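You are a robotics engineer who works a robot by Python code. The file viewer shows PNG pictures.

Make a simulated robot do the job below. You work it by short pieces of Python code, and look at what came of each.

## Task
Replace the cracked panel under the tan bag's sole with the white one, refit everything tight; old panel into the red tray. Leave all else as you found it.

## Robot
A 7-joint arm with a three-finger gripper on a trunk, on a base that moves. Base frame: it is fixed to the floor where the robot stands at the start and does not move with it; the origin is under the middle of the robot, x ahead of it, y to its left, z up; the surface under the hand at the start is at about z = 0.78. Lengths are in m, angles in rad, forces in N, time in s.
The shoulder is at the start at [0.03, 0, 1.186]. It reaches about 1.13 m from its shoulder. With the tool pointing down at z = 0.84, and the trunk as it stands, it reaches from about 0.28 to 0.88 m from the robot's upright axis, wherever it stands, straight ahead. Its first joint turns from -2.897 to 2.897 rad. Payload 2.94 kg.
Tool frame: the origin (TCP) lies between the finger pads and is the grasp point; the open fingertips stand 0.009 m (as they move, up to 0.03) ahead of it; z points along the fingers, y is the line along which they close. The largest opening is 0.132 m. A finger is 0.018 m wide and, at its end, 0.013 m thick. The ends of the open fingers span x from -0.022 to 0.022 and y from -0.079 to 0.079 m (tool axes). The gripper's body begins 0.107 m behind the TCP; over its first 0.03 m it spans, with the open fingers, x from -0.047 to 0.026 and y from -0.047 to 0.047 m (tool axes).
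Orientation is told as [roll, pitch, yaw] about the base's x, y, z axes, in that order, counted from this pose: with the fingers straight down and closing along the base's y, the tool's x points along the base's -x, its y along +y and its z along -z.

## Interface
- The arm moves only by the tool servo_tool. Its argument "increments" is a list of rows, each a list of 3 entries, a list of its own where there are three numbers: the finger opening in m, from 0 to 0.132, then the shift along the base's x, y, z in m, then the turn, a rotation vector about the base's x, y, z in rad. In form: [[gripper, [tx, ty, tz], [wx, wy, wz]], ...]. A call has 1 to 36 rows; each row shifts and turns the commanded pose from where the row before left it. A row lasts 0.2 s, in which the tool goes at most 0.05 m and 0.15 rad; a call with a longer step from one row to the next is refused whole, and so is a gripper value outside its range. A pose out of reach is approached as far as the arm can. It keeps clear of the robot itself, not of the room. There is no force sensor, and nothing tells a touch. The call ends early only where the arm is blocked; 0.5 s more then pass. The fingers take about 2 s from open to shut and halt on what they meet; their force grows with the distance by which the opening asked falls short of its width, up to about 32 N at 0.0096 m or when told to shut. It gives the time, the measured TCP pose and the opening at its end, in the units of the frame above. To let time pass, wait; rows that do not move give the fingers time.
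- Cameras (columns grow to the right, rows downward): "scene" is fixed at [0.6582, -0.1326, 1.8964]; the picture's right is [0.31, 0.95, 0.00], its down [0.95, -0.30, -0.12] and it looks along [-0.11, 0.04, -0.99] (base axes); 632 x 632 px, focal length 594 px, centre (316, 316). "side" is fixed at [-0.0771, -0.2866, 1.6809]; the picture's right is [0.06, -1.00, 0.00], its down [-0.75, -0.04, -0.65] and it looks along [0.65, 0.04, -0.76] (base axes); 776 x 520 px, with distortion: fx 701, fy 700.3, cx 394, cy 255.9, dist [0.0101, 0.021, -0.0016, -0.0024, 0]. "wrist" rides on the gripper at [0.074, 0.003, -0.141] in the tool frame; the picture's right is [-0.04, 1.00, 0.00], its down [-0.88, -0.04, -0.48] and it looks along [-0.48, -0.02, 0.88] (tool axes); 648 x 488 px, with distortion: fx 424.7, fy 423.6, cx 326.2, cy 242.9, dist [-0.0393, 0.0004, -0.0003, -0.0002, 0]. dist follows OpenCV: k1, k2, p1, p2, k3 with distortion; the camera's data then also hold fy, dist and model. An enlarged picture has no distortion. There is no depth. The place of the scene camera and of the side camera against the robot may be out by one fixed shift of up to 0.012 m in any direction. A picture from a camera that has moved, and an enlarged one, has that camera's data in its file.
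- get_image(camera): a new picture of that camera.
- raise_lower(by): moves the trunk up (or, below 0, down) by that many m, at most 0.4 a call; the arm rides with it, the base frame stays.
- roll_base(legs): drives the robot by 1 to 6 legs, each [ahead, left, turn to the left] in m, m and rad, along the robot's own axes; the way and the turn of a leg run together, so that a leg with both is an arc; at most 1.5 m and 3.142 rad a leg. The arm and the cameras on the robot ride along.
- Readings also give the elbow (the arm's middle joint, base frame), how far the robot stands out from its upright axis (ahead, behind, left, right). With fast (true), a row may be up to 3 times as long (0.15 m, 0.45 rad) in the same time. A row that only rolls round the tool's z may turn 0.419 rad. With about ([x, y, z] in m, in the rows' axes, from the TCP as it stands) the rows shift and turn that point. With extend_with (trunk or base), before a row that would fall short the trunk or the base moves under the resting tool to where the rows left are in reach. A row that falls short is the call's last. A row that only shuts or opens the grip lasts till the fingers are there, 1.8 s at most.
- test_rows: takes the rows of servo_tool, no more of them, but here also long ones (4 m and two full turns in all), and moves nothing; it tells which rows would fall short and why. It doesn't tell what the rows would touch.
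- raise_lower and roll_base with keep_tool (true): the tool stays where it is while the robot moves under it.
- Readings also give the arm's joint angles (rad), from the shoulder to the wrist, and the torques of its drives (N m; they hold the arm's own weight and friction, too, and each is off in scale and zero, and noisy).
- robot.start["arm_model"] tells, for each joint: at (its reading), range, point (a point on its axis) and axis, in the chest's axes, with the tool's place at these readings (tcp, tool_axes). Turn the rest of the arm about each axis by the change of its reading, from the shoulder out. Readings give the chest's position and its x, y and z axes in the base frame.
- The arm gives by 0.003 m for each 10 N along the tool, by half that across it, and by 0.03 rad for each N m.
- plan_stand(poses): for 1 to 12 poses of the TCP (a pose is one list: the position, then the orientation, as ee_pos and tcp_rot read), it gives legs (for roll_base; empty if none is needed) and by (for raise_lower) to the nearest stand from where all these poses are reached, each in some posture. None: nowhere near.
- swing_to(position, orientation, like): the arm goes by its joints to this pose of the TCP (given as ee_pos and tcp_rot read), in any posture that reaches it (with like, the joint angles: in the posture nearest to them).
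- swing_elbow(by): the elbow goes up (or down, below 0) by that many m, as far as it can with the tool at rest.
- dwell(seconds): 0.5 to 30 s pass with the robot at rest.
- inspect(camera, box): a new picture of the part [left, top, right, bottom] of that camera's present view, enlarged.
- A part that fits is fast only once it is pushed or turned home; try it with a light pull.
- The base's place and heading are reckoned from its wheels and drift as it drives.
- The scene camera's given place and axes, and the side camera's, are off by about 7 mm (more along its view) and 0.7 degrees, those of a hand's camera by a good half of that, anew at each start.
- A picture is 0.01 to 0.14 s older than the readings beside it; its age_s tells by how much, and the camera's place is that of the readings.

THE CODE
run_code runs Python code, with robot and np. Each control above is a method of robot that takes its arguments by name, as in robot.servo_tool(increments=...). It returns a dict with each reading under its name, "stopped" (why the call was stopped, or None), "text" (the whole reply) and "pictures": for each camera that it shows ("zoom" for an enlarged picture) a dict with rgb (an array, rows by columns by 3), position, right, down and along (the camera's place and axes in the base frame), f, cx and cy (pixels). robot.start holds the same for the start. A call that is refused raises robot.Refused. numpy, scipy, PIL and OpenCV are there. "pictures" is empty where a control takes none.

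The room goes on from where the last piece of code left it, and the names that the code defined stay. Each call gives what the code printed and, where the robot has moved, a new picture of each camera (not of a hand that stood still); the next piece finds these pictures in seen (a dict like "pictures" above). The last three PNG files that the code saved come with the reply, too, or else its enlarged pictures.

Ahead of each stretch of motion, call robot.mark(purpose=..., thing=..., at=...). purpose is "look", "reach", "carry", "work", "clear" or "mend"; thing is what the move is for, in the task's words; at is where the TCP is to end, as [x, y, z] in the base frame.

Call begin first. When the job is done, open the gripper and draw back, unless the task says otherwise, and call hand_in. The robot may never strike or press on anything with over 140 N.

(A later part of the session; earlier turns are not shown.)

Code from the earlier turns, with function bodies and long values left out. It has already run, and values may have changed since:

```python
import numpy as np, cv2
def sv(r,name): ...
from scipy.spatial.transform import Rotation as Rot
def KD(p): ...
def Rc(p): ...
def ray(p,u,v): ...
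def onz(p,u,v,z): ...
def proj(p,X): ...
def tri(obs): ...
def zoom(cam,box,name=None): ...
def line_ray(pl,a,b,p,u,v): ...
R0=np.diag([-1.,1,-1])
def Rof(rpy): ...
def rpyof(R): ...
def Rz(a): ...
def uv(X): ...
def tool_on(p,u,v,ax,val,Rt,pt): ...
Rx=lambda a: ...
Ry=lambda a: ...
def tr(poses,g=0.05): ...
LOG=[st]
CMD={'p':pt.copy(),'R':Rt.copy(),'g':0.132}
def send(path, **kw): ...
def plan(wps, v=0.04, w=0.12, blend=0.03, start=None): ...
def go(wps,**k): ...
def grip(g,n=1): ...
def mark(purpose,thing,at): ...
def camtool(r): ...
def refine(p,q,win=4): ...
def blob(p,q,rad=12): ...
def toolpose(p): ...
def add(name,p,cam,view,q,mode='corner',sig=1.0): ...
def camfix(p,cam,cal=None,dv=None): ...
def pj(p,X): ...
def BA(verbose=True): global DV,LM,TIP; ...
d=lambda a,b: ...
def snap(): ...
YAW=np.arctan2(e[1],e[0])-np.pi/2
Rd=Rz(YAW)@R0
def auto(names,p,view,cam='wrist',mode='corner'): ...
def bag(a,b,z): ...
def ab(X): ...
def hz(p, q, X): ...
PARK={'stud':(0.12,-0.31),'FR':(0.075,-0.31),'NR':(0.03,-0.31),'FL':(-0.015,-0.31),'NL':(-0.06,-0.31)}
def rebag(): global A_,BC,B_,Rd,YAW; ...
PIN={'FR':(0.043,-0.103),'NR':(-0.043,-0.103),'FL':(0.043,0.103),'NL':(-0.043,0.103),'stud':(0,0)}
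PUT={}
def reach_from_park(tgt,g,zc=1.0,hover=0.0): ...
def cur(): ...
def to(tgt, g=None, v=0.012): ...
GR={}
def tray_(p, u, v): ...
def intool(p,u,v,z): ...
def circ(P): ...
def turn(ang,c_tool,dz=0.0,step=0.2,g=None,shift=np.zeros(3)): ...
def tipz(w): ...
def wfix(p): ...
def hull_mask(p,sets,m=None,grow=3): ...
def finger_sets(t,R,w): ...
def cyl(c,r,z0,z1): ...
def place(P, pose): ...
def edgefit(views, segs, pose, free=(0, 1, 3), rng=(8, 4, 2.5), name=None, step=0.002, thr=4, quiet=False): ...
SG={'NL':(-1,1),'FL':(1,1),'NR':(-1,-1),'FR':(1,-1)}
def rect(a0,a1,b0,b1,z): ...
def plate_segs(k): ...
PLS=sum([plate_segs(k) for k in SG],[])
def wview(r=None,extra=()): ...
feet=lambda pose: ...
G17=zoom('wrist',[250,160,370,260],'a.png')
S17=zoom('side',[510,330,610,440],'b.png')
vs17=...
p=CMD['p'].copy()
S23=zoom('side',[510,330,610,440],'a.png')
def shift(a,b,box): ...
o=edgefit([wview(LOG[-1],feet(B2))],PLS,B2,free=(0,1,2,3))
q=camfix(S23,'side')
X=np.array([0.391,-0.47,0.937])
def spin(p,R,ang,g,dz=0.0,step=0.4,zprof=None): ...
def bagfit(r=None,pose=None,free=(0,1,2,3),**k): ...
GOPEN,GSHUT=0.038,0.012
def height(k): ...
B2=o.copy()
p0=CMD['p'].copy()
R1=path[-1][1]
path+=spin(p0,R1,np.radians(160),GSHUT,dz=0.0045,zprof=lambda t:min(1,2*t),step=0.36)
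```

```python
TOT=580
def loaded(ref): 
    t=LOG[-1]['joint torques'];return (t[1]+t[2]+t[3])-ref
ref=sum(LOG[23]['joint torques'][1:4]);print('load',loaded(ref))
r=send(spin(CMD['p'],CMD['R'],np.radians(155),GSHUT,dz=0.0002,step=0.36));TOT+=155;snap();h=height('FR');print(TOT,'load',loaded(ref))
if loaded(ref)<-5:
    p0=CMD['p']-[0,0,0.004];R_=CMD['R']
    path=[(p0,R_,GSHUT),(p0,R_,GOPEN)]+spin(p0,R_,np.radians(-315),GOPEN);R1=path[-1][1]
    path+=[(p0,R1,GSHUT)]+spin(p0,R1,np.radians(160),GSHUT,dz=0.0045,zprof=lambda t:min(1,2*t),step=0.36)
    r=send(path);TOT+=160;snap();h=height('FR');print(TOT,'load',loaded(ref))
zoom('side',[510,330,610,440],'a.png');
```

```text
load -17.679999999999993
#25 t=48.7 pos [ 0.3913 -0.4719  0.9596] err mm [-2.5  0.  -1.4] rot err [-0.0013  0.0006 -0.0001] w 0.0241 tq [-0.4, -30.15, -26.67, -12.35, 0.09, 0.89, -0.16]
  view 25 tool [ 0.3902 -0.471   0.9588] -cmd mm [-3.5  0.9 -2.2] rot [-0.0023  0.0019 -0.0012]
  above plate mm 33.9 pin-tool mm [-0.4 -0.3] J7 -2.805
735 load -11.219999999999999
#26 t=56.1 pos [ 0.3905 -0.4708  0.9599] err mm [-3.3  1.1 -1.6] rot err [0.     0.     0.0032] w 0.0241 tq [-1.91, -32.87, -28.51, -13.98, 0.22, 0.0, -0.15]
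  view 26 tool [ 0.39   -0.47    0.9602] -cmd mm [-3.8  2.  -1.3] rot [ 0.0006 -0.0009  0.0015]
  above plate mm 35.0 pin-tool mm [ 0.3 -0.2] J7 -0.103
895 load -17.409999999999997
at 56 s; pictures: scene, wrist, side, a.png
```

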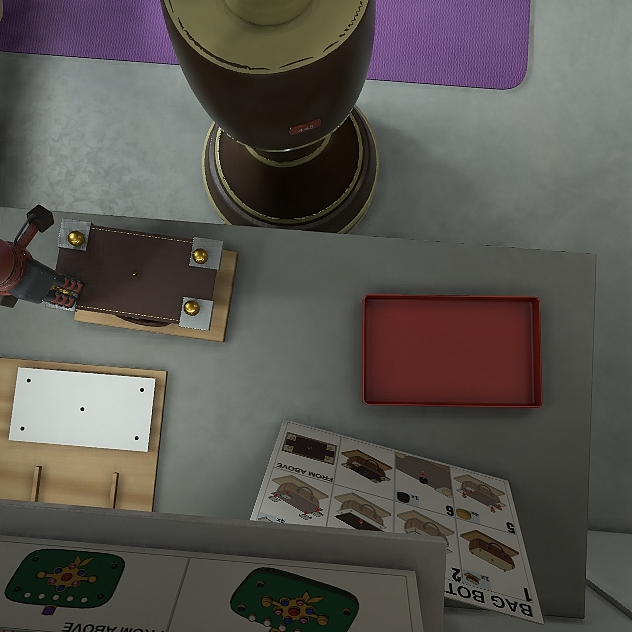

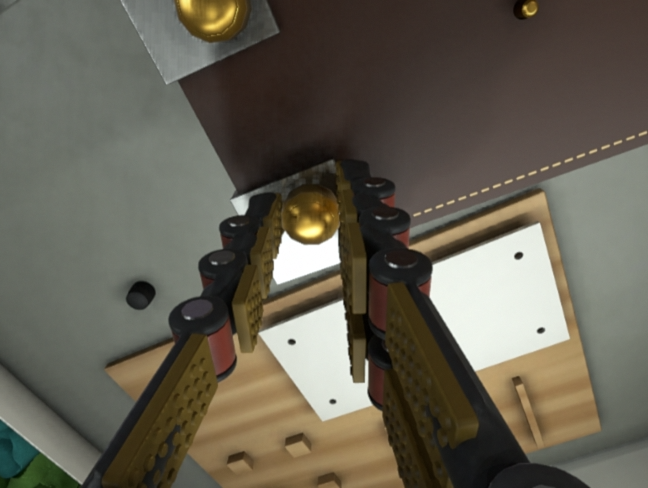

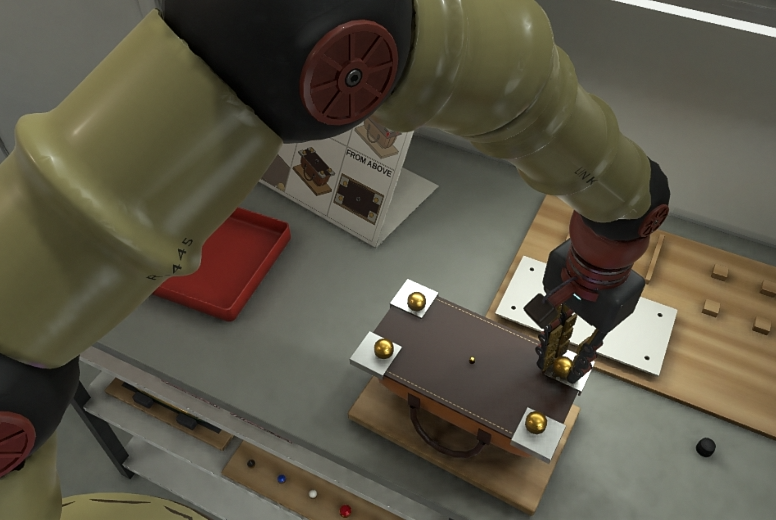

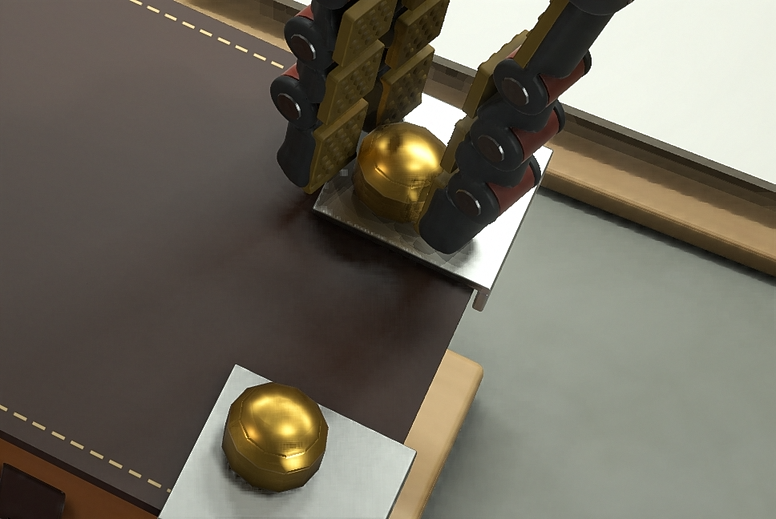

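```python
for it in range(2):
    r=send(spin(CMD['p'],CMD['R'],np.radians(155),GSHUT,dz=0.0002,step=0.36));TOT+=155;snap();h=height('FR');print(TOT,'load',loaded(ref))
    if loaded(ref)>-6: break
    p0=CMD['p']-[0,0,0.004];R_=CMD['R']
    path=[(p0,R_,GSHUT),(p0,R_,GOPEN)]+spin(p0,R_,np.radians(-315),GOPEN);R1=path[-1][1]
    path+=[(p0,R1,GSHUT)]+spin(p0,R1,np.radians(160),GSHUT,dz=0.0045,zprof=lambda t:min(1,2*t),step=0.36)
    r=send(path);TOT+=160;snap();h=height('FR');print(TOT,'load',loaded(ref))
    if loaded(ref)>-6: break
zoom('side',[510,330,610,440],'a.png');
```

```text
#27 t=58.3 pos [ 0.3916 -0.4722  0.9603] err mm [-2.2 -0.3 -1.4] rot err [-0.0009 -0.0003  0.0059] w 0.0241 tq [0.6, -29.56, -26.32, -12.71, -0.5, 0.3, -0.19]
  view 27 tool [ 0.3912 -0.4706  0.9605] -cmd mm [-2.6  1.3 -1.2] rot [-0.0026 -0.0016  0.0049]
  above plate mm 35.0 pin-tool mm [-0.2 -0.6] J7 -2.812
1050 load -10.64
#28 t=66.3 pos [ 0.3919 -0.4708  0.9642] err mm [-1.9  1.1  2. ] rot err [-0.004   0.0058  0.0002] w 0.0245 tq [-1.33, -25.67, -22.58, -10.85, -0.04, 0.04, -0.16]
  view 28 tool [ 0.3922 -0.471   0.9643] -cmd mm [-1.6  0.9  2.1] rot [-0.0025  0.0036 -0.0031]
  above plate mm 39.2 pin-tool mm [-0.7 -0. ] J7 -0.089
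1210 load -1.1499999999999986
at 66 s; pictures: scene, wrist, side, a.png
```

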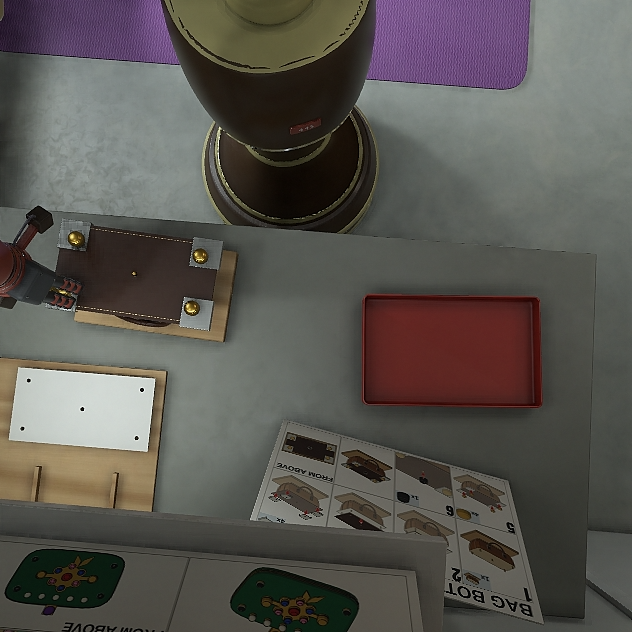

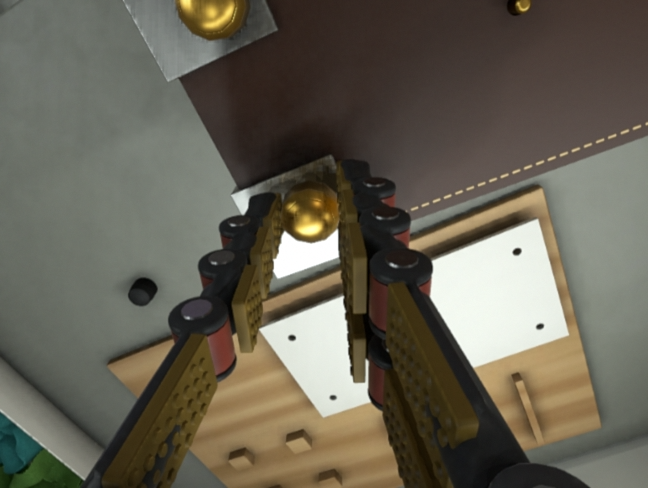

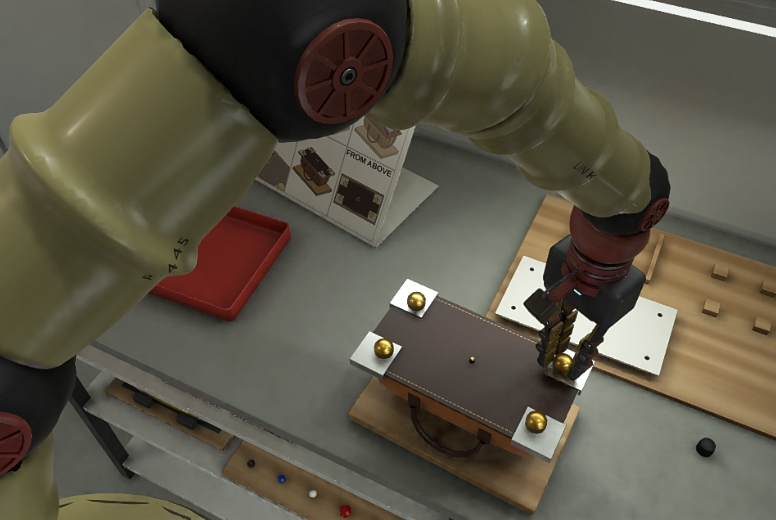

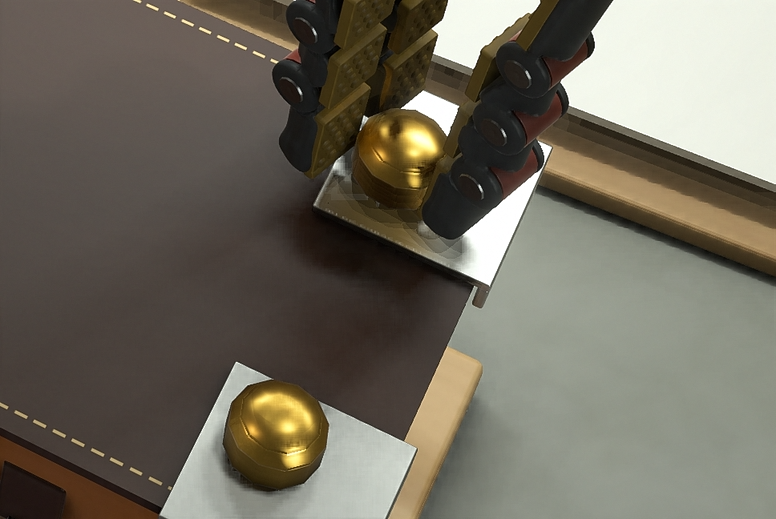

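```python
B2=bagfit()
OFFB=np.array([-0.003,0.001,0.002]);OFFP=np.array([-0.003,-0.0005,0.0015])
def slowdown(p,d=0.012,R=None,g=None):  # last rows of a descent
    R=Rd if R is None else R
    return [(p+[0,0,d*f],R,CMD['g'] if g is None else g) for f in (0.55,0.22,0.05,0)]
def carry_to_park(xy,ztool,zc=1.012,lift=0.02):
    p=CMD['p'].copy();t=bag(*xy,ztool)-OFFP;R_=CMD['R'];g=CMD['g']
    path=[(p+[0,0,lift*f],R_,g) for f in (0.2,0.55,1)]
    a=p.copy();a[2]=zc;b=t.copy();b[2]=zc-0.05
    edge=bag(xy[0],max(xy[1],-0.2),zc)-OFFP
    path+=plan([(a,R_,g),(edge,Rd,g),(b,Rd,g),(t+[0,0,0.012],Rd,g)],v=0.042,blend=0.025,start=path[-1])
    path+=slowdown(t)
    send(path);return t
def park_to(tgt,R,g,zc=1.015,w=0.14):
    p=CMD['p'].copy();up=p+[0,0,0.06];way=p+(tgt-p)*0.15;way[2]=zc-0.02;mid=tgt.copy();mid[2]=max(zc,tgt[2])
    a=Rot.from_matrix(R@CMD['R'].T).as_rotvec()[2] if isinstance(R,np.ndarray) else R
    path=plan([(up,None,g),(way,None,g),(mid,None,g),(tgt,None,g)],v=min(0.042,0.5*w/max(abs(a),1e-3)*0.85),blend=0.022)
    n=len(path);s=np.clip((np.arange(n)+1-1.5)/(n-2.0),0,1)
    return [(q,Rz(a*t)@CMD['R'],g) for (q,_,_),t in zip(path,s)]
def j7_at(k): 
    X=place((*PIN[k],0),B2)[0];return -(np.arctan2(-X[1],X[0])+0.04)-YAW
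print([j7_at(k) for k in SG])
mark('carry','gold foot',bag(*PARK['FR'],0.812))
PUT['FR']=carry_to_park(PARK['FR'],0.8117);snap();zoom('wrist',[220,130,420,280],'a.png')
mark('clear','gold foot',cur()+[0,0,0.06])
grip(0.042);zoom('wrist',[220,130,420,280],'b.png')
def over_foot(k):
    tgt=place((*PIN[k],0),B2)[0];tgt[2]=0.9578;mark('reach','gold foot',tgt)
    path=park_to(tgt-OFFB+[0,0,0.022],-(2.75-j7_at(k)),0.042)
    send(path);snap();return tgt
tgt=over_foot('NR');height('NR');
```

```text
fit [ 0.3991 -0.3597  0.9251] deg [-26.59] n 86 inl 85 med 0.12
[np.float64(-0.11802388199831582), np.float64(-0.10517902909254362), np.float64(-0.5119499894872679), np.float64(-0.4473113217187735)]
#29 t=70.2 pos [ 0.3244 -0.6641  0.812 ] err mm [-2.3  1.3  1.8] rot err [ 0.      0.0022 -0.0009] w 0.0245 tq [-0.73, -34.86, -24.71, -11.21, 0.04, -0.03, -0.16]
  view 29 tool [ 0.3236 -0.6639  0.8116] -cmd mm [-3.1  1.5  1.4] rot [ 0.0023  0.0009 -0.001 ]
#30 t=71.2 pos [ 0.3251 -0.6649  0.8122] err mm [-1.6  0.5  2. ] rot err [ 0.      0.0022 -0.0009] w 0.042 tq [-0.8, -34.43, -24.49, -10.91, 0.01, 0.04, -0.19]
#31 t=76.7 pos [ 0.316  -0.4333  0.9789] err mm [-1.5  0.2  1.1] rot err [ 0.0039  0.0058 -0.0041] w 0.042 tq [-1.03, -20.96, -21.59, -9.95, -0.07, 0.05, -0.15]
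  view 31 tool [ 0.3158 -0.4328  0.9799] -cmd mm [-1.8  0.8  2.1] rot [ 0.0029  0.0056 -0.0035]
  above plate mm 54.2 pin-tool mm [-0.4 -0.4] J7 2.747
at 77 s; pictures: scene, wrist, side, a.png, b.png
```

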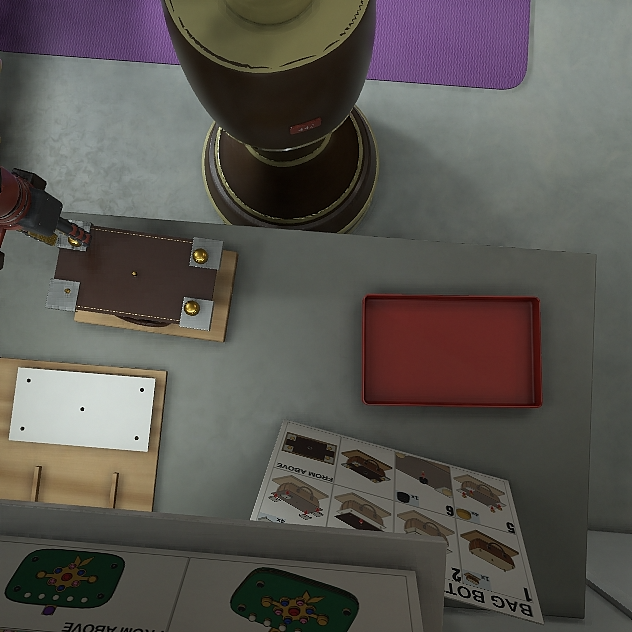

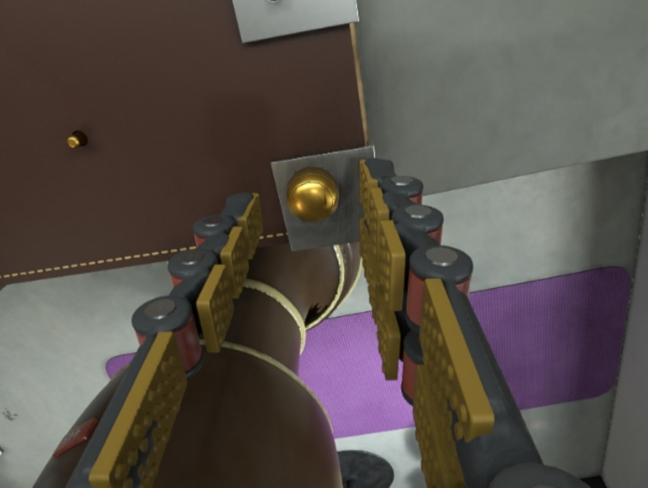

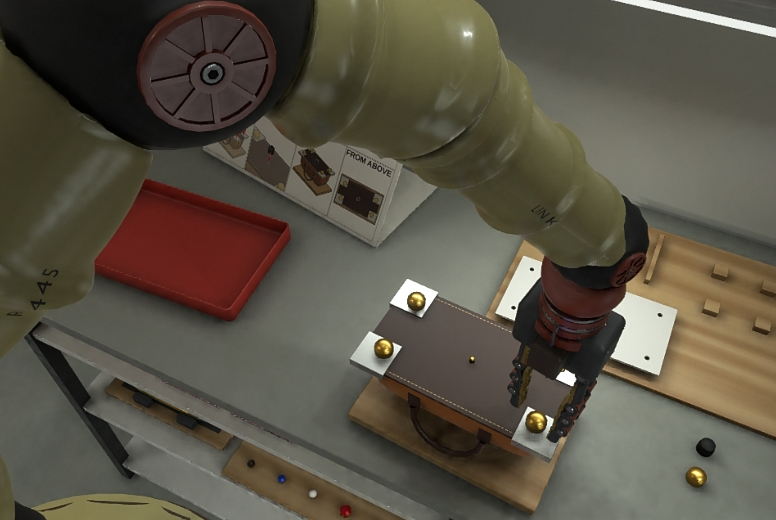

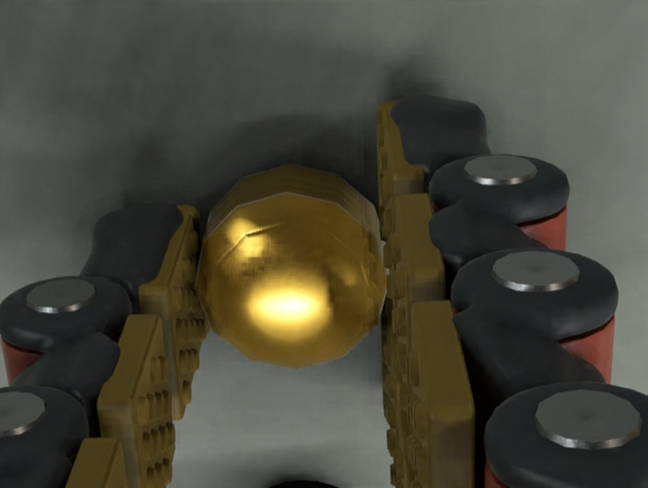

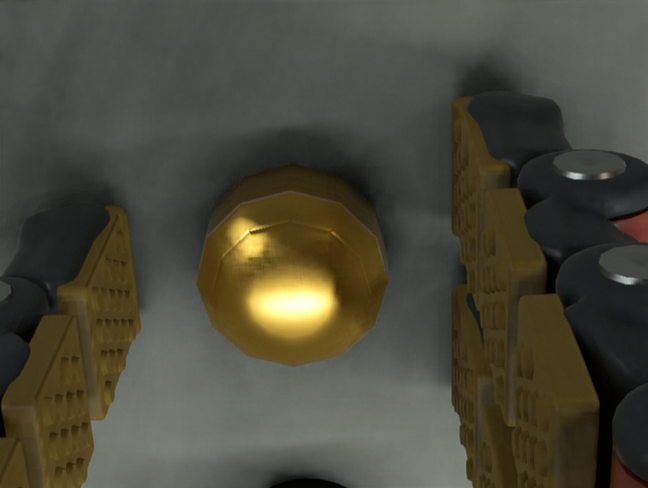

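```python
def seat_on(k,h=0.0325):
    o=bagfit(quiet=True);t=place((*PIN[k],0),o)[0];t[2]=0.5*(o[2]+0.9252)+h
    return CMD['p']+(t-cur())
def unscrew(k):
    ref=sum(LOG[-1]['joint torques'][1:4])
    p=seat_on(k);R_=CMD['R'];p0=CMD['p'].copy()
    send([(p0+(p-p0)*f,R_,GOPEN) for f in (0.35,0.75,0.95,1)])
    mark('work','gold foot',cur()-[0,0,0.02])
    for s in range(3):
        path=[(p,R_,GSHUT)]+spin(p,R_,np.radians(315),GSHUT,dz=0.0009);p,R2,_=path[-1]
        path+=[(p,R2,GOPEN)]+spin(p,R2,np.radians(-315),GOPEN)
        r=send(path)
        if r['stopped']: return False
    path=[(p,R_,GSHUT)]+spin(p,R_,np.radians(185),GSHUT,dz=0.0045,zprof=lambda t:t**2,step=0.38)
    send(path);snap();h=height(k);l=loaded(ref);print('load',l)
    return l>-6 and h>0.037
ok=unscrew('NR');print(ok)
zoom('side',[480,370,600,470],'a.png');zoom('wrist',[220,130,420,280],'b.png');
```

```text
#32 t=77.8 pos [ 0.3148 -0.433   0.9582] err mm [-2.3  0.9  2.4] rot err [ 0.0053  0.0025 -0.0051] w 0.0378 tq [-0.74, -21.6, -20.78, -9.7, -0.02, -0.05, -0.21]
Traceback (most recent call last):
  File "code36", line 18, in <module>
    ok=unscrew('NR');print(ok)
  File "code36", line 9, in unscrew
    mark('work','gold foot',cur()-[0,0,0.02])
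                            ~~~^^
  File "code24", line 6, in cur
    def cur(): return LOG[-1]['tp'][0]
                      ~~~~~~~^^^^^^
KeyError: 'tp'
at 78 s; pictures: scene, wrist, side
```

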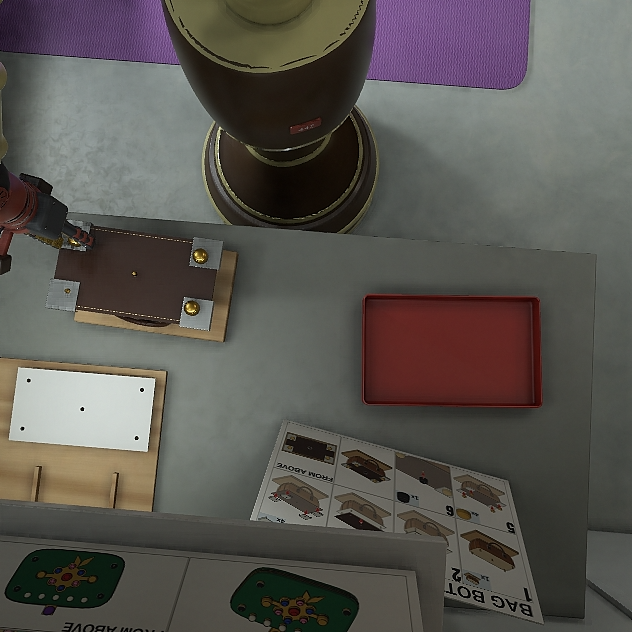

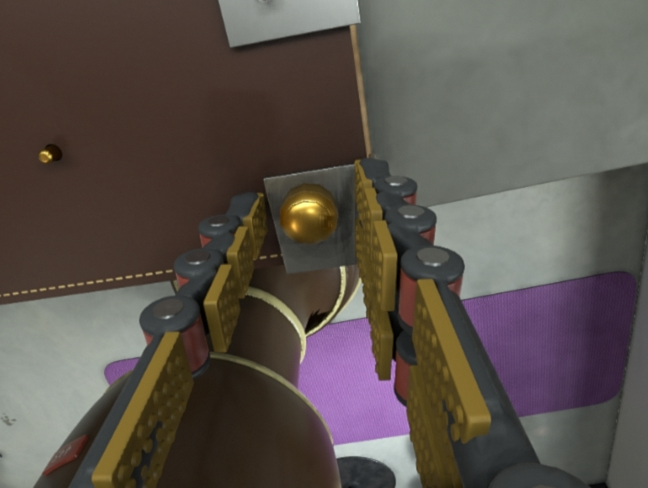

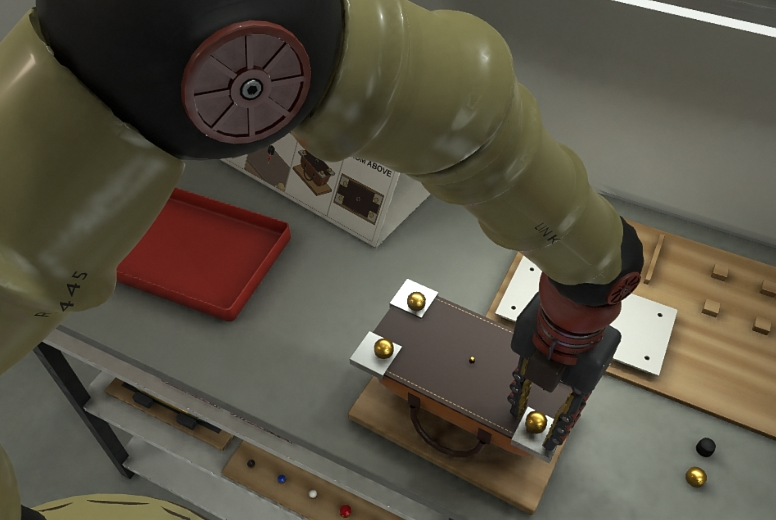

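```python
def cur():
    if 'tp' not in LOG[-1]: snap()
    return LOG[-1]['tp'][0]
def unscrew(k,descend=True):
    ref=sum(LOG[-1]['joint torques'][1:4]);R_=CMD['R'];p=p0=CMD['p'].copy()
    if descend:
        p=seat_on(k);send([(p0+(p-p0)*f,R_,GOPEN) for f in (0.35,0.75,0.95,1)])
    mark('work','gold foot',cur());height(k);GR[k]=(cur().copy(),zoom('wrist',[220,130,420,280]))
    for s in range(3):
        path=[(p,R_,GSHUT)]+spin(p,R_,np.radians(315),GSHUT,dz=0.0009);p,R2,_=path[-1]
        path+=[(p,R2,GOPEN)]+spin(p,R2,np.radians(-315),GOPEN)
        r=send(path)
        if r['stopped']: return False
    path=[(p,R_,GSHUT)]+spin(p,R_,np.radians(185),GSHUT,dz=0.0045,zprof=lambda t:t**2,step=0.38)
    send(path);snap();h=height(k);l=loaded(ref);print('load',l)
    return l>-6 and h>0.037
ok=unscrew('NR',False);print(ok)
zoom('side',[480,370,600,470],'a.png');zoom('wrist',[220,130,420,280],'b.png');
```

```text
view 32 tool [ 0.3146 -0.4348  0.958 ] -cmd mm [-2.5 -0.8  2.2] rot [ 0.0063  0.0007 -0.0041]
  above plate mm 33.2 pin-tool mm [0.1 0.5] J7 2.738
#33 t=86.0 pos [ 0.3154 -0.4322  0.9589] err mm [-1.7  1.7  2.2] rot err [ 0.0042  0.0008 -0.0031] w 0.0378 tq [-0.59, -21.9, -21.07, -9.25, -0.03, 0.01, -0.26]
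#34 t=94.5 pos [ 0.3153 -0.4333  0.9603] err mm [-1.8  0.6  2.7] rot err [ 0.0017  0.0061 -0.0031] w 0.0378 tq [-0.51, -21.16, -20.32, -9.89, -0.09, 0.0, -0.22]
#35 t=102.7 pos [ 0.3149 -0.4338  0.961 ] err mm [-2.2  0.1  2.5] rot err [ 0.0044  0.003  -0.0011] w 0.0384 tq [-0.76, -21.77, -20.91, -9.74, -0.03, 0.07, -0.25]
#36 t=106.1 pos [ 0.3139 -0.4339  0.964 ] err mm [-3.2  0.   1. ] rot err [ 0.0018 -0.001   0.0022] w 0.0238 tq [-1.32, -21.7, -21.11, -9.97, -0.04, -0.08, -0.22]
  view 36 tool [ 0.3149 -0.4325  0.9666] -cmd mm [-2.3  1.4  3.5] rot [0.0026 0.0018 0.0034]
  above plate mm 40.7 pin-tool mm [-0.7  0.9] J7 -0.492
load -0.7000000000000028
True
at 106 s; pictures: scene, wrist, side, a.png, b.png
```

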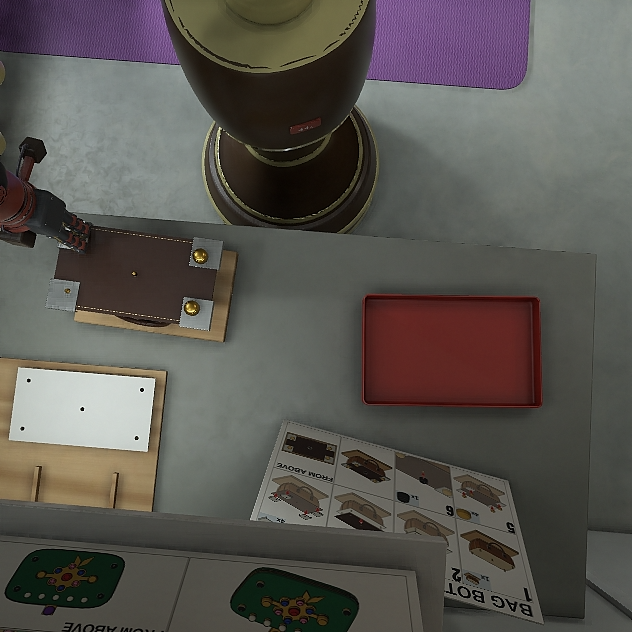

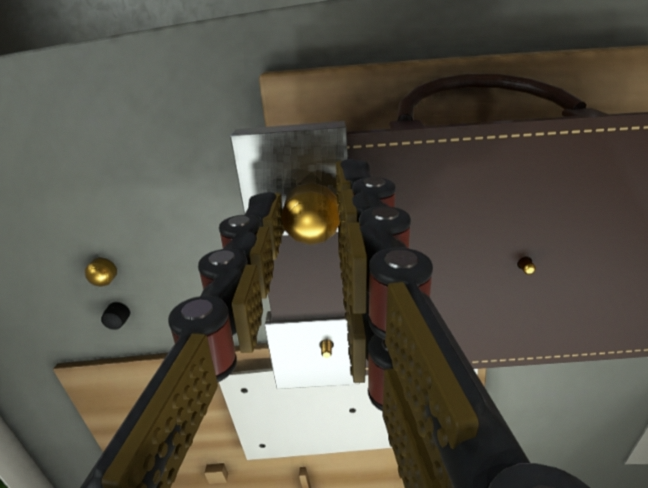

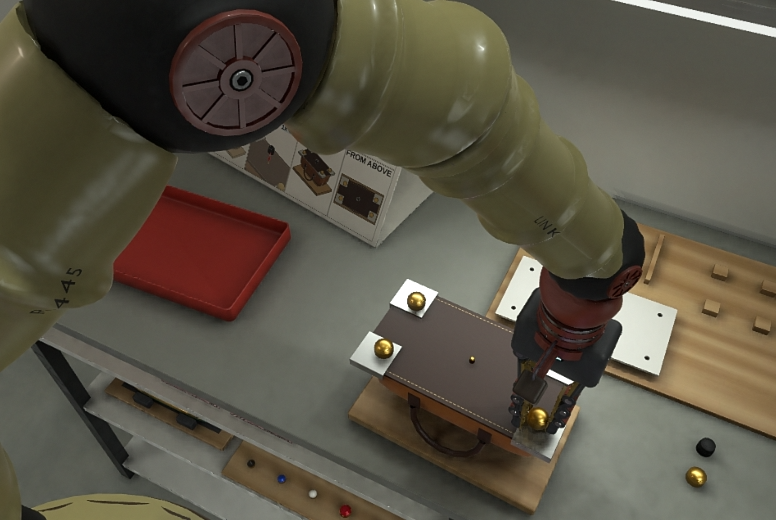

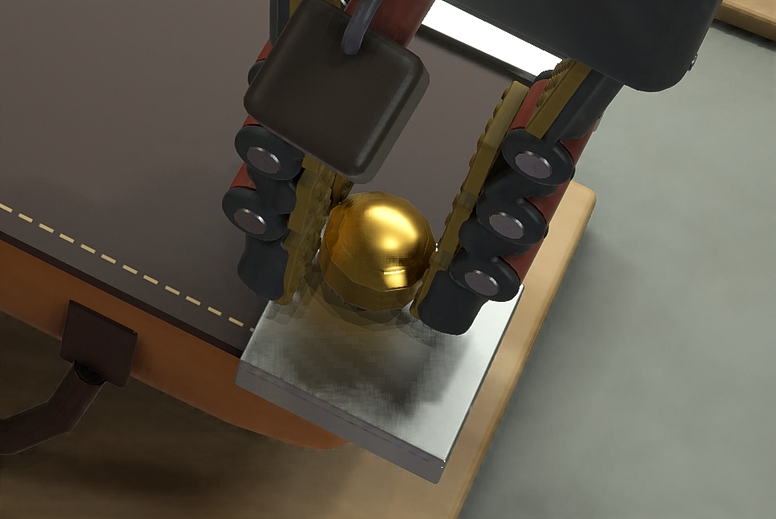

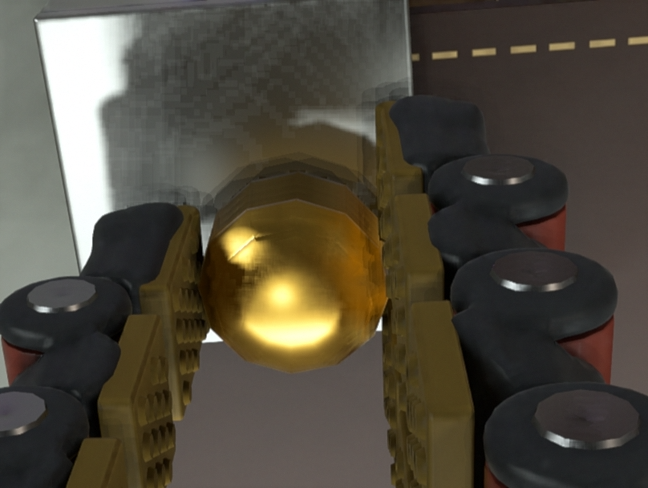

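```python
B2=bagfit()
def park_foot(k,z=0.8124):
    mark('carry','gold foot',bag(*PARK[k],z))
    PUT[k]=carry_to_park(PARK[k],z);snap()
    mark('clear','gold foot',cur()+[0,0,0.06]);grip(0.042);snap()
    PUTPIC[k]=(cur().copy(),zoom('wrist',[220,130,420,280],'a.png'))
PUTPIC={}
park_foot('NR')
tgt=over_foot('FL');height('FL')
o=bagfit();e=place((*PIN['FL'],0),o)[0]-cur()
if np.linalg.norm(e[:2])<0.005: ok=unscrew('FL');print(ok)
zoom('wrist',[220,130,420,280],'b.png');
```

```text
fit [ 0.3987 -0.3588  0.9259] deg [-26.59] n 86 inl 77 med 0.18
#37 t=110.0 pos [ 0.2826 -0.644   0.8138] err mm [-4.   1.1  2.9] rot err [ 0.004   0.0013 -0.0039] w 0.0238 tq [-1.15, -32.6, -23.75, -10.6, 0.15, -0.06, -0.11]
  view 37 tool [ 0.2844 -0.6444  0.8152] -cmd mm [-2.1  0.6  4.3] rot [ 0.0051  0.0005 -0.0037]
#38 t=111.0 pos [ 0.2838 -0.6434  0.8148] err mm [-2.8  1.7  3.9] rot err [0.0009 0.004  0.0011] w 0.0419 tq [-0.87, -32.86, -23.55, -10.39, -0.02, 0.14, -0.17]
  view 38 tool [ 0.2839 -0.6442  0.8138] -cmd mm [-2.6  0.8  2.9] rot [0.0013 0.0032 0.001 ]
#39 t=117.9 pos [ 0.4843 -0.2868  0.9798] err mm [-2.   0.1  2. ] rot err [ 0.0027  0.0036 -0.0049] w 0.0419 tq [-0.93, -21.97, -21.28, -10.29, -0.05, -0.04, -0.22]
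  view 39 tool [ 0.4839 -0.2872  0.9798] -cmd mm [-2.4 -0.3  2. ] rot [ 0.0008  0.0032 -0.0025]
  above plate mm 54.9 pin-tool mm [ 0.6 -0.6] J7 2.763
  fit [ 0.4    -0.3609  0.9249] deg [-26.47] n 164 inl 148 med 0.23
#40 t=119.0 pos [ 0.484  -0.2887  0.9585] err mm [-2.9 -1.2  3. ] rot err [ 0.      0.     -0.0039] w 0.038 tq [-1.11, -22.68, -21.26, -9.78, -0.08, -0.06, -0.17]
  view 40 tool [ 0.4831 -0.2875  0.9578] -cmd mm [-3.8  0.   2.3] rot [ 0.0017  0.0012 -0.0051]
  above plate mm 32.6 pin-tool mm [1.2 0.8] J7 2.756
#41 t=127.2 pos [ 0.4857 -0.2869  0.9599] err mm [-1.2  0.6  3.5] rot err [ 0.0066  0.0028 -0.0069] w 0.038 tq [-1.02, -21.93, -21.36, -9.9, 0.04, 0.05, -0.2]
#42 t=135.6 pos [ 0.4846 -0.2884  0.9607] err mm [-2.3 -0.9  3.4] rot err [ 0.0066  0.0028 -0.0069] w 0.038 tq [-0.62, -22.1, -20.98, -10.25, 0.08, 0.01, -0.19]
#43 t=143.6 pos [ 0.4844 -0.2873  0.9624] err mm [-2.5  0.2  4.2] rot err [ 0.0063  0.0009 -0.0049] w 0.038 tq [-1.39, -22.55, -21.1, -9.84, -0.04, -0.11, -0.27]
#44 t=147.1 pos [ 0.4835 -0.2876  0.9685] err mm [-3.4 -0.1  5.8] rot err [-0.0011 -0.0009  0.0034] w 0.024 tq [-0.91, -22.66, -21.26, -9.93, -0.03, 0.0, -0.16]
  view 44 tool [ 0.4849 -0.2863  0.9672] -cmd mm [-2.   1.2  4.5] rot [0.0022 0.0008 0.0041]
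  above plate mm 42.9 pin-tool mm [-0.8  0.6] J7 -0.476
load -0.3100000000000023
True
at 147 s; pictures: scene, wrist, side, a.png, b.png
```

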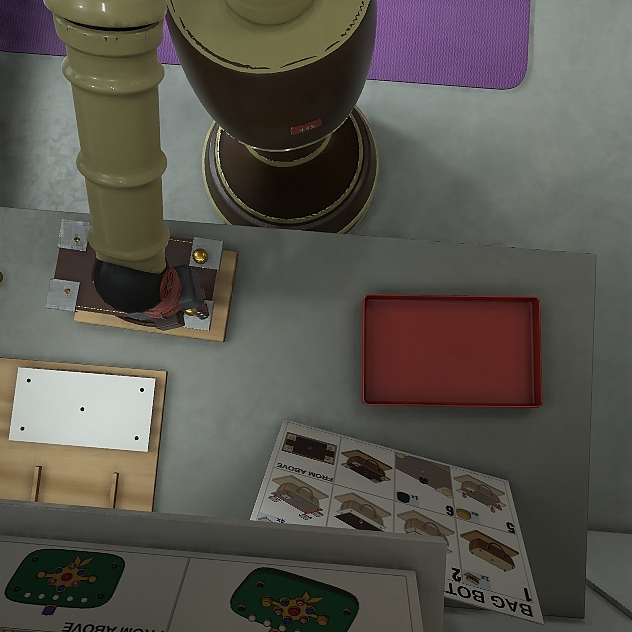

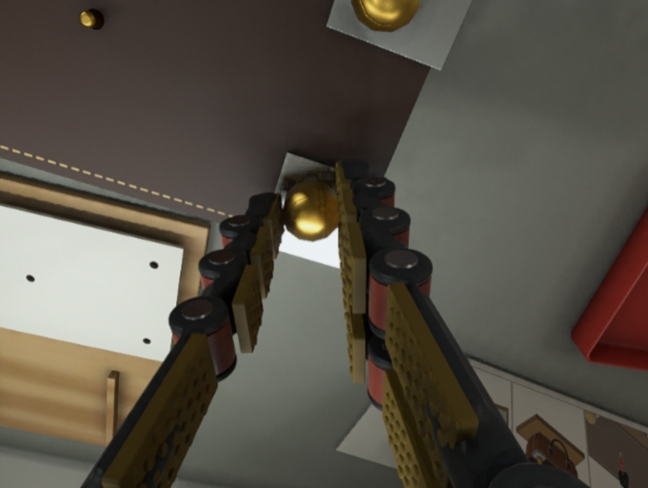

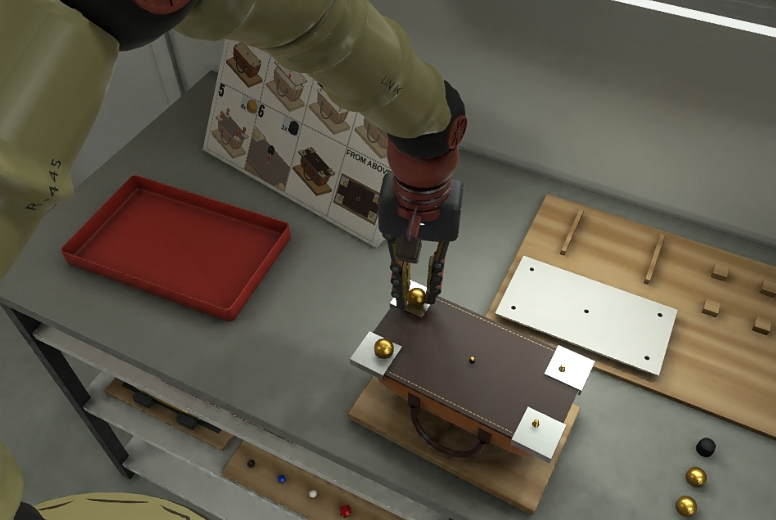

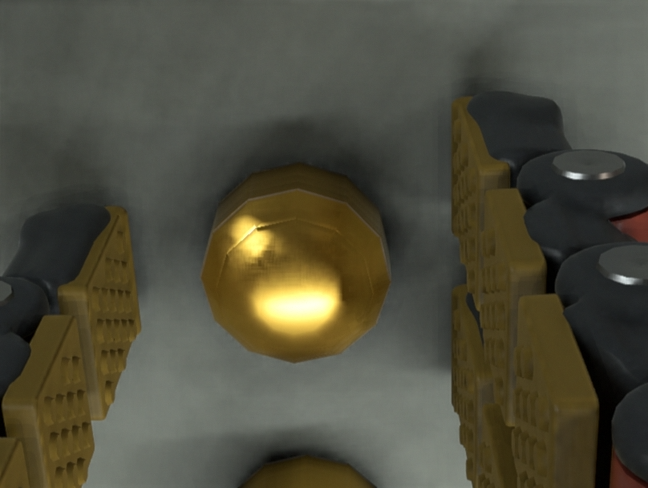

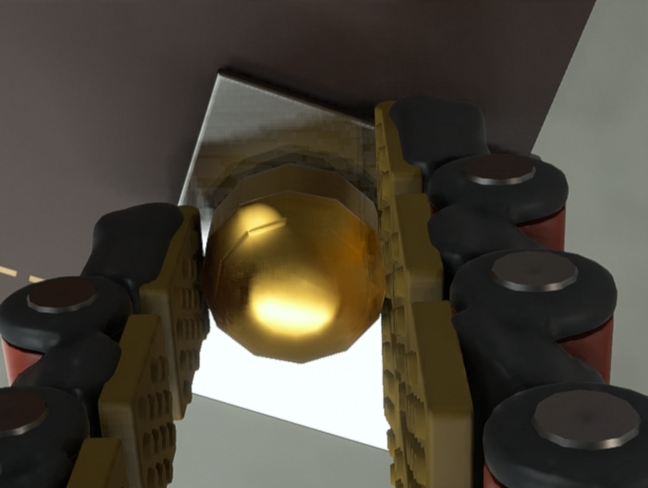

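```python
def off(n=2):
    cur();L=[r['tp'][0]-r['cmd']['p'] for r in LOG if 'tp' in r][-n:];return np.mean(L,0)
OFFP=np.array([-0.0025,0.0008,0.0036])
park_foot('FL',0.8133)
OFFB=off()
tgt=over_foot('NL');height('NL')
o=bagfit();e=place((*PIN['NL'],0),o)[0]-cur()
if np.linalg.norm(e[:2])<0.005: ok=unscrew('NL');print(ok)
zoom('wrist',[220,130,420,280],'b.png');
```

```text
#45 t=151.9 pos [ 0.2431 -0.6255  0.8144] err mm [-2.8  0.5  4.7] rot err [0.     0.0022 0.0041] w 0.024 tq [-1.18, -30.17, -21.66, -9.07, 0.08, -0.01, -0.2]
  view 45 tool [ 0.2429 -0.6265  0.8142] -cmd mm [-3.1 -0.6  4.5] rot [-0.0008 -0.0008  0.0044]
#46 t=152.9 pos [ 0.2431 -0.6256  0.8127] err mm [-2.8  0.4  3. ] rot err [ 0.0009  0.0018 -0.0019] w 0.0416 tq [0.03, -31.46, -23.16, -9.73, 0.1, 0.11, -0.28]
  view 46 tool [ 0.2429 -0.6252  0.8127] -cmd mm [-3.   0.8  3. ] rot [ 0.0001  0.0012 -0.0035]
#47 t=159.4 pos [ 0.4046 -0.2467  0.982 ] err mm [-4.8  0.8  5.9] rot err [ 0.0024  0.0016 -0.0002] w 0.0416 tq [-0.47, -16.92, -19.4, -9.4, 0.07, -0.07, -0.21]
  view 47 tool [ 0.4059 -0.2478  0.9823] -cmd mm [-3.5 -0.3  6.2] rot [ 0.0025 -0.0009 -0.0003]
  above plate mm 56.7 pin-tool mm [ 1.6 -1. ] J7 2.745
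  fit [ 0.3999 -0.3602  0.9255] deg [-26.55] n 129 inl 111 med 0.24
#48 t=160.5 pos [ 0.4074 -0.2493  0.9565] err mm [-3.6 -0.7  4.9] rot err [ 0.0059  0.0039 -0.0002] w 0.0381 tq [-1.21, -18.24, -19.28, -8.35, -0.08, -0.05, -0.16]
  view 48 tool [ 0.4068 -0.2481  0.9574] -cmd mm [-4.1  0.5  5.8] rot [ 0.0044  0.0047 -0.0007]
  above plate mm 31.9 pin-tool mm [-0.1  0. ] J7 2.745
#49 t=168.5 pos [ 0.4083 -0.2492  0.9577] err mm [-2.7 -0.6  5.2] rot err [ 0.0053  0.001  -0.0022] w 0.0381 tq [-0.54, -17.03, -19.38, -8.91, -0.01, 0.04, -0.27]
#50 t=176.6 pos [ 0.4077 -0.2486  0.9593] err mm [-3.3 -0.   5.9] rot err [-0.002   0.0004 -0.0012] w 0.0384 tq [-0.38, -17.82, -19.82, -8.85, 0.44, 0.07, -0.5]
#51 t=184.7 pos [ 0.4085 -0.2485  0.9601] err mm [-2.5  0.1  5.8] rot err [ 0.      0.     -0.0012] w 0.0384 tq [-0.54, -17.57, -19.22, -8.57, -0.27, 0.16, -0.01]
#52 t=188.4 pos [ 0.4092 -0.2486  0.9655] err mm [-1.8 -0.   6.7] rot err [-0.002   0.0002  0.0001] w 0.0241 tq [-0.92, -17.6, -19.17, -8.89, -0.04, -0.09, -0.16]
  view 52 tool [ 0.4076 -0.2473  0.9655] -cmd mm [-3.4  1.3  6.6] rot [-0.001   0.0019  0.0019]
  above plate mm 40.6 pin-tool mm [-1.7  1.1] J7 -0.475
load 0.05999999999999517
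True
at 188 s; pictures: scene, wrist, side, a.png, b.png
```

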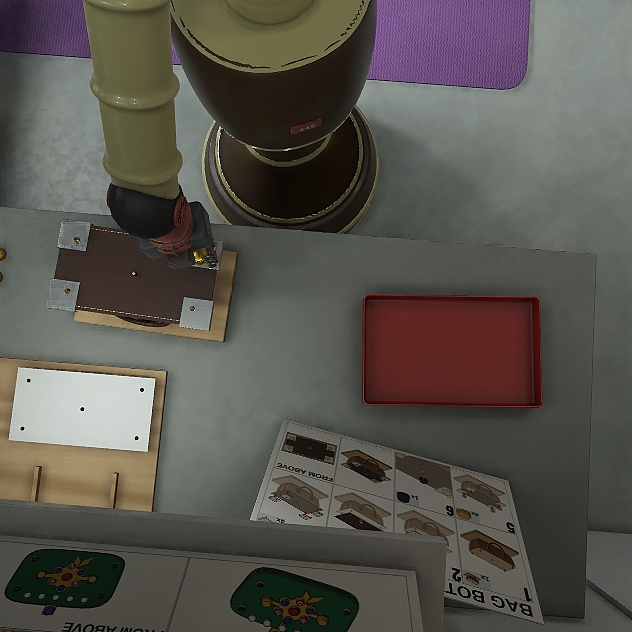

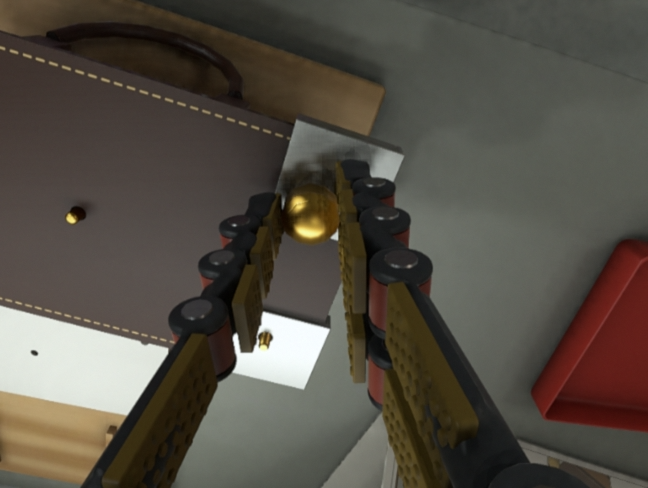

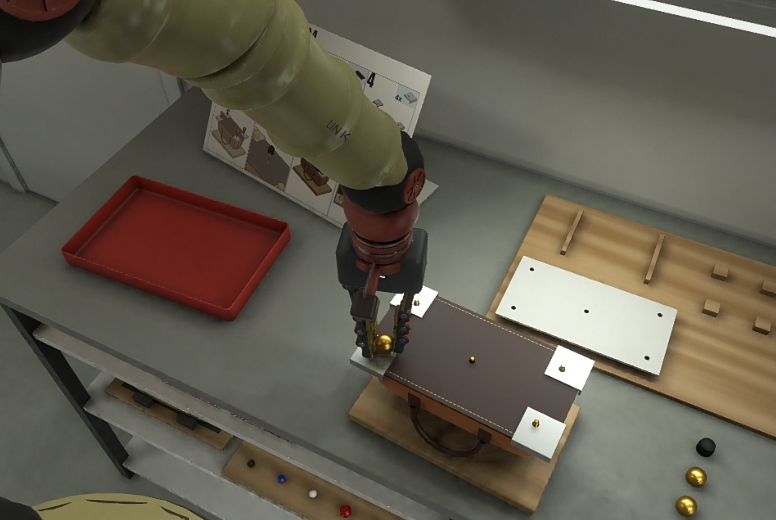

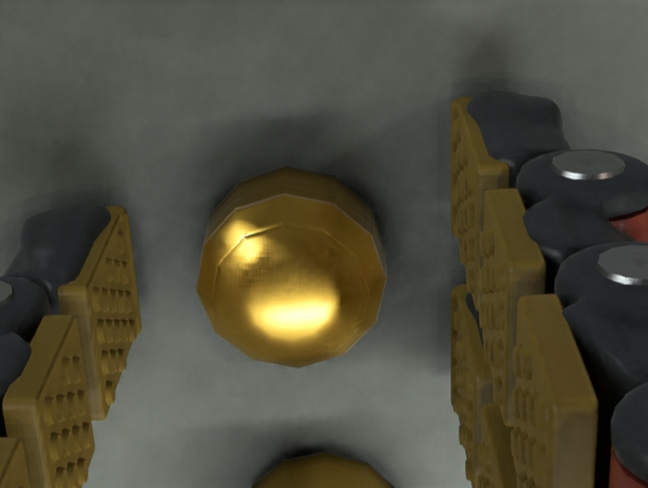

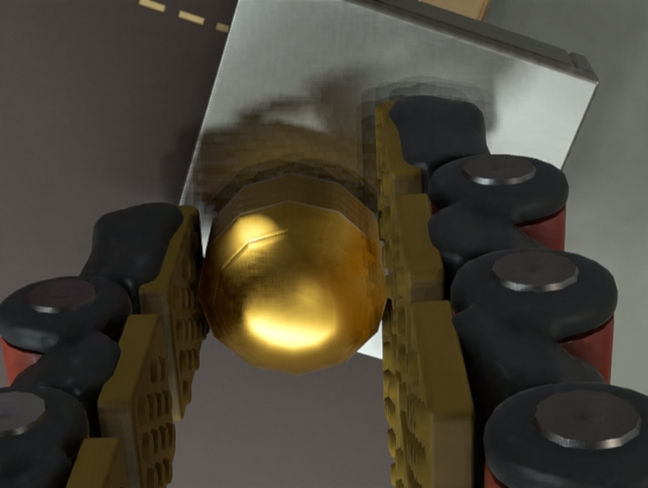

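```python
OFFP=np.array([-0.003,0.0005,0.0045])
park_foot('NL',0.8120)
B2[:]=[0.3993,-0.3596,0.9252,np.radians(-26.6)]
Rd=Rz(B2[3])@R0
PC={k:(SG[k][0]*0.0503,SG[k][1]*0.1101) for k in SG}
def over_plate(k,hover=0.018):
    tgt=place((*PC[k],0),B2)[0];tgt[2]=0.9225+0.0297;mark('reach','corner plate',tgt)
    path=park_to(tgt-off()+[0,0,hover],Rd,0.06,zc=1.005)
    send(path);snap();return tgt
tgt=over_plate('FR')
feet=lambda pose:[cyl(place((*PIN[k],0),pose)[0],0.004,0.9255,0.937) for k in SG]
o=edgefit([wview(None,feet(B2))],plate_segs('FR'),B2,free=(0,1,3));print(place((*PC['FR'],0),o)[0]-cur())
o=edgefit([wview(None,feet(B2))],plate_segs('FR')+plate_segs('NR'),B2,free=(0,1,2,3),name='c.png');print(place((*PC['FR'],0),o)[0]-cur())
zoom('wrist',[200,110,440,290],'b.png');zoom('side',[510,330,610,440],'a.png');
```

```text
#53 t=193.2 pos [ 0.2039 -0.6058  0.8147] err mm [-2.4 -0.5  7.2] rot err [ 0.0009  0.004  -0.0009] w 0.0241 tq [-0.56, -30.12, -22.17, -8.69, 0.09, 0.03, -0.25]
  view 53 tool [ 0.2038 -0.6026  0.8123] -cmd mm [-2.6  2.7  4.8] rot [0.0013 0.0033 0.0001]
#54 t=193.9 pos [ 0.2038 -0.605   0.8119] err mm [-2.5  0.3  4.4] rot err [ 0.0009  0.004  -0.0009] w 0.0419 tq [-0.69, -30.12, -22.41, -8.95, 0.0, -0.01, -0.16]
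  view 54 tool [ 0.2033 -0.6052  0.8126] -cmd mm [-3.   0.1  5.1] rot [0.0023 0.0028 0.    ]
#55 t=196.6 pos [ 0.3939 -0.4835  0.971 ] err mm [-3.9 -1.5  5.8] rot err [0.0022 0.0022 0.0043] w 0.0596 tq [-0.73, -25.68, -22.08, -10.65, 0.15, 0.01, -0.26]
  view 55 tool [ 0.3931 -0.4835  0.9716] -cmd mm [-4.6 -1.5  6.4] rot [0.003  0.0002 0.0032]
  fit [ 0.3982 -0.3599  0.9252] deg [-26.6] n 96 inl 95 med 0.18
[ 0.0007  0.0026 -0.0464]
  fit [ 0.3979 -0.3598  0.9257] deg [-26.53] n 123 inl 121 med 0.12
[ 0.0006  0.0027 -0.0459]
at 197 s; pictures: scene, wrist, side, c.png, b.png, a.png
```

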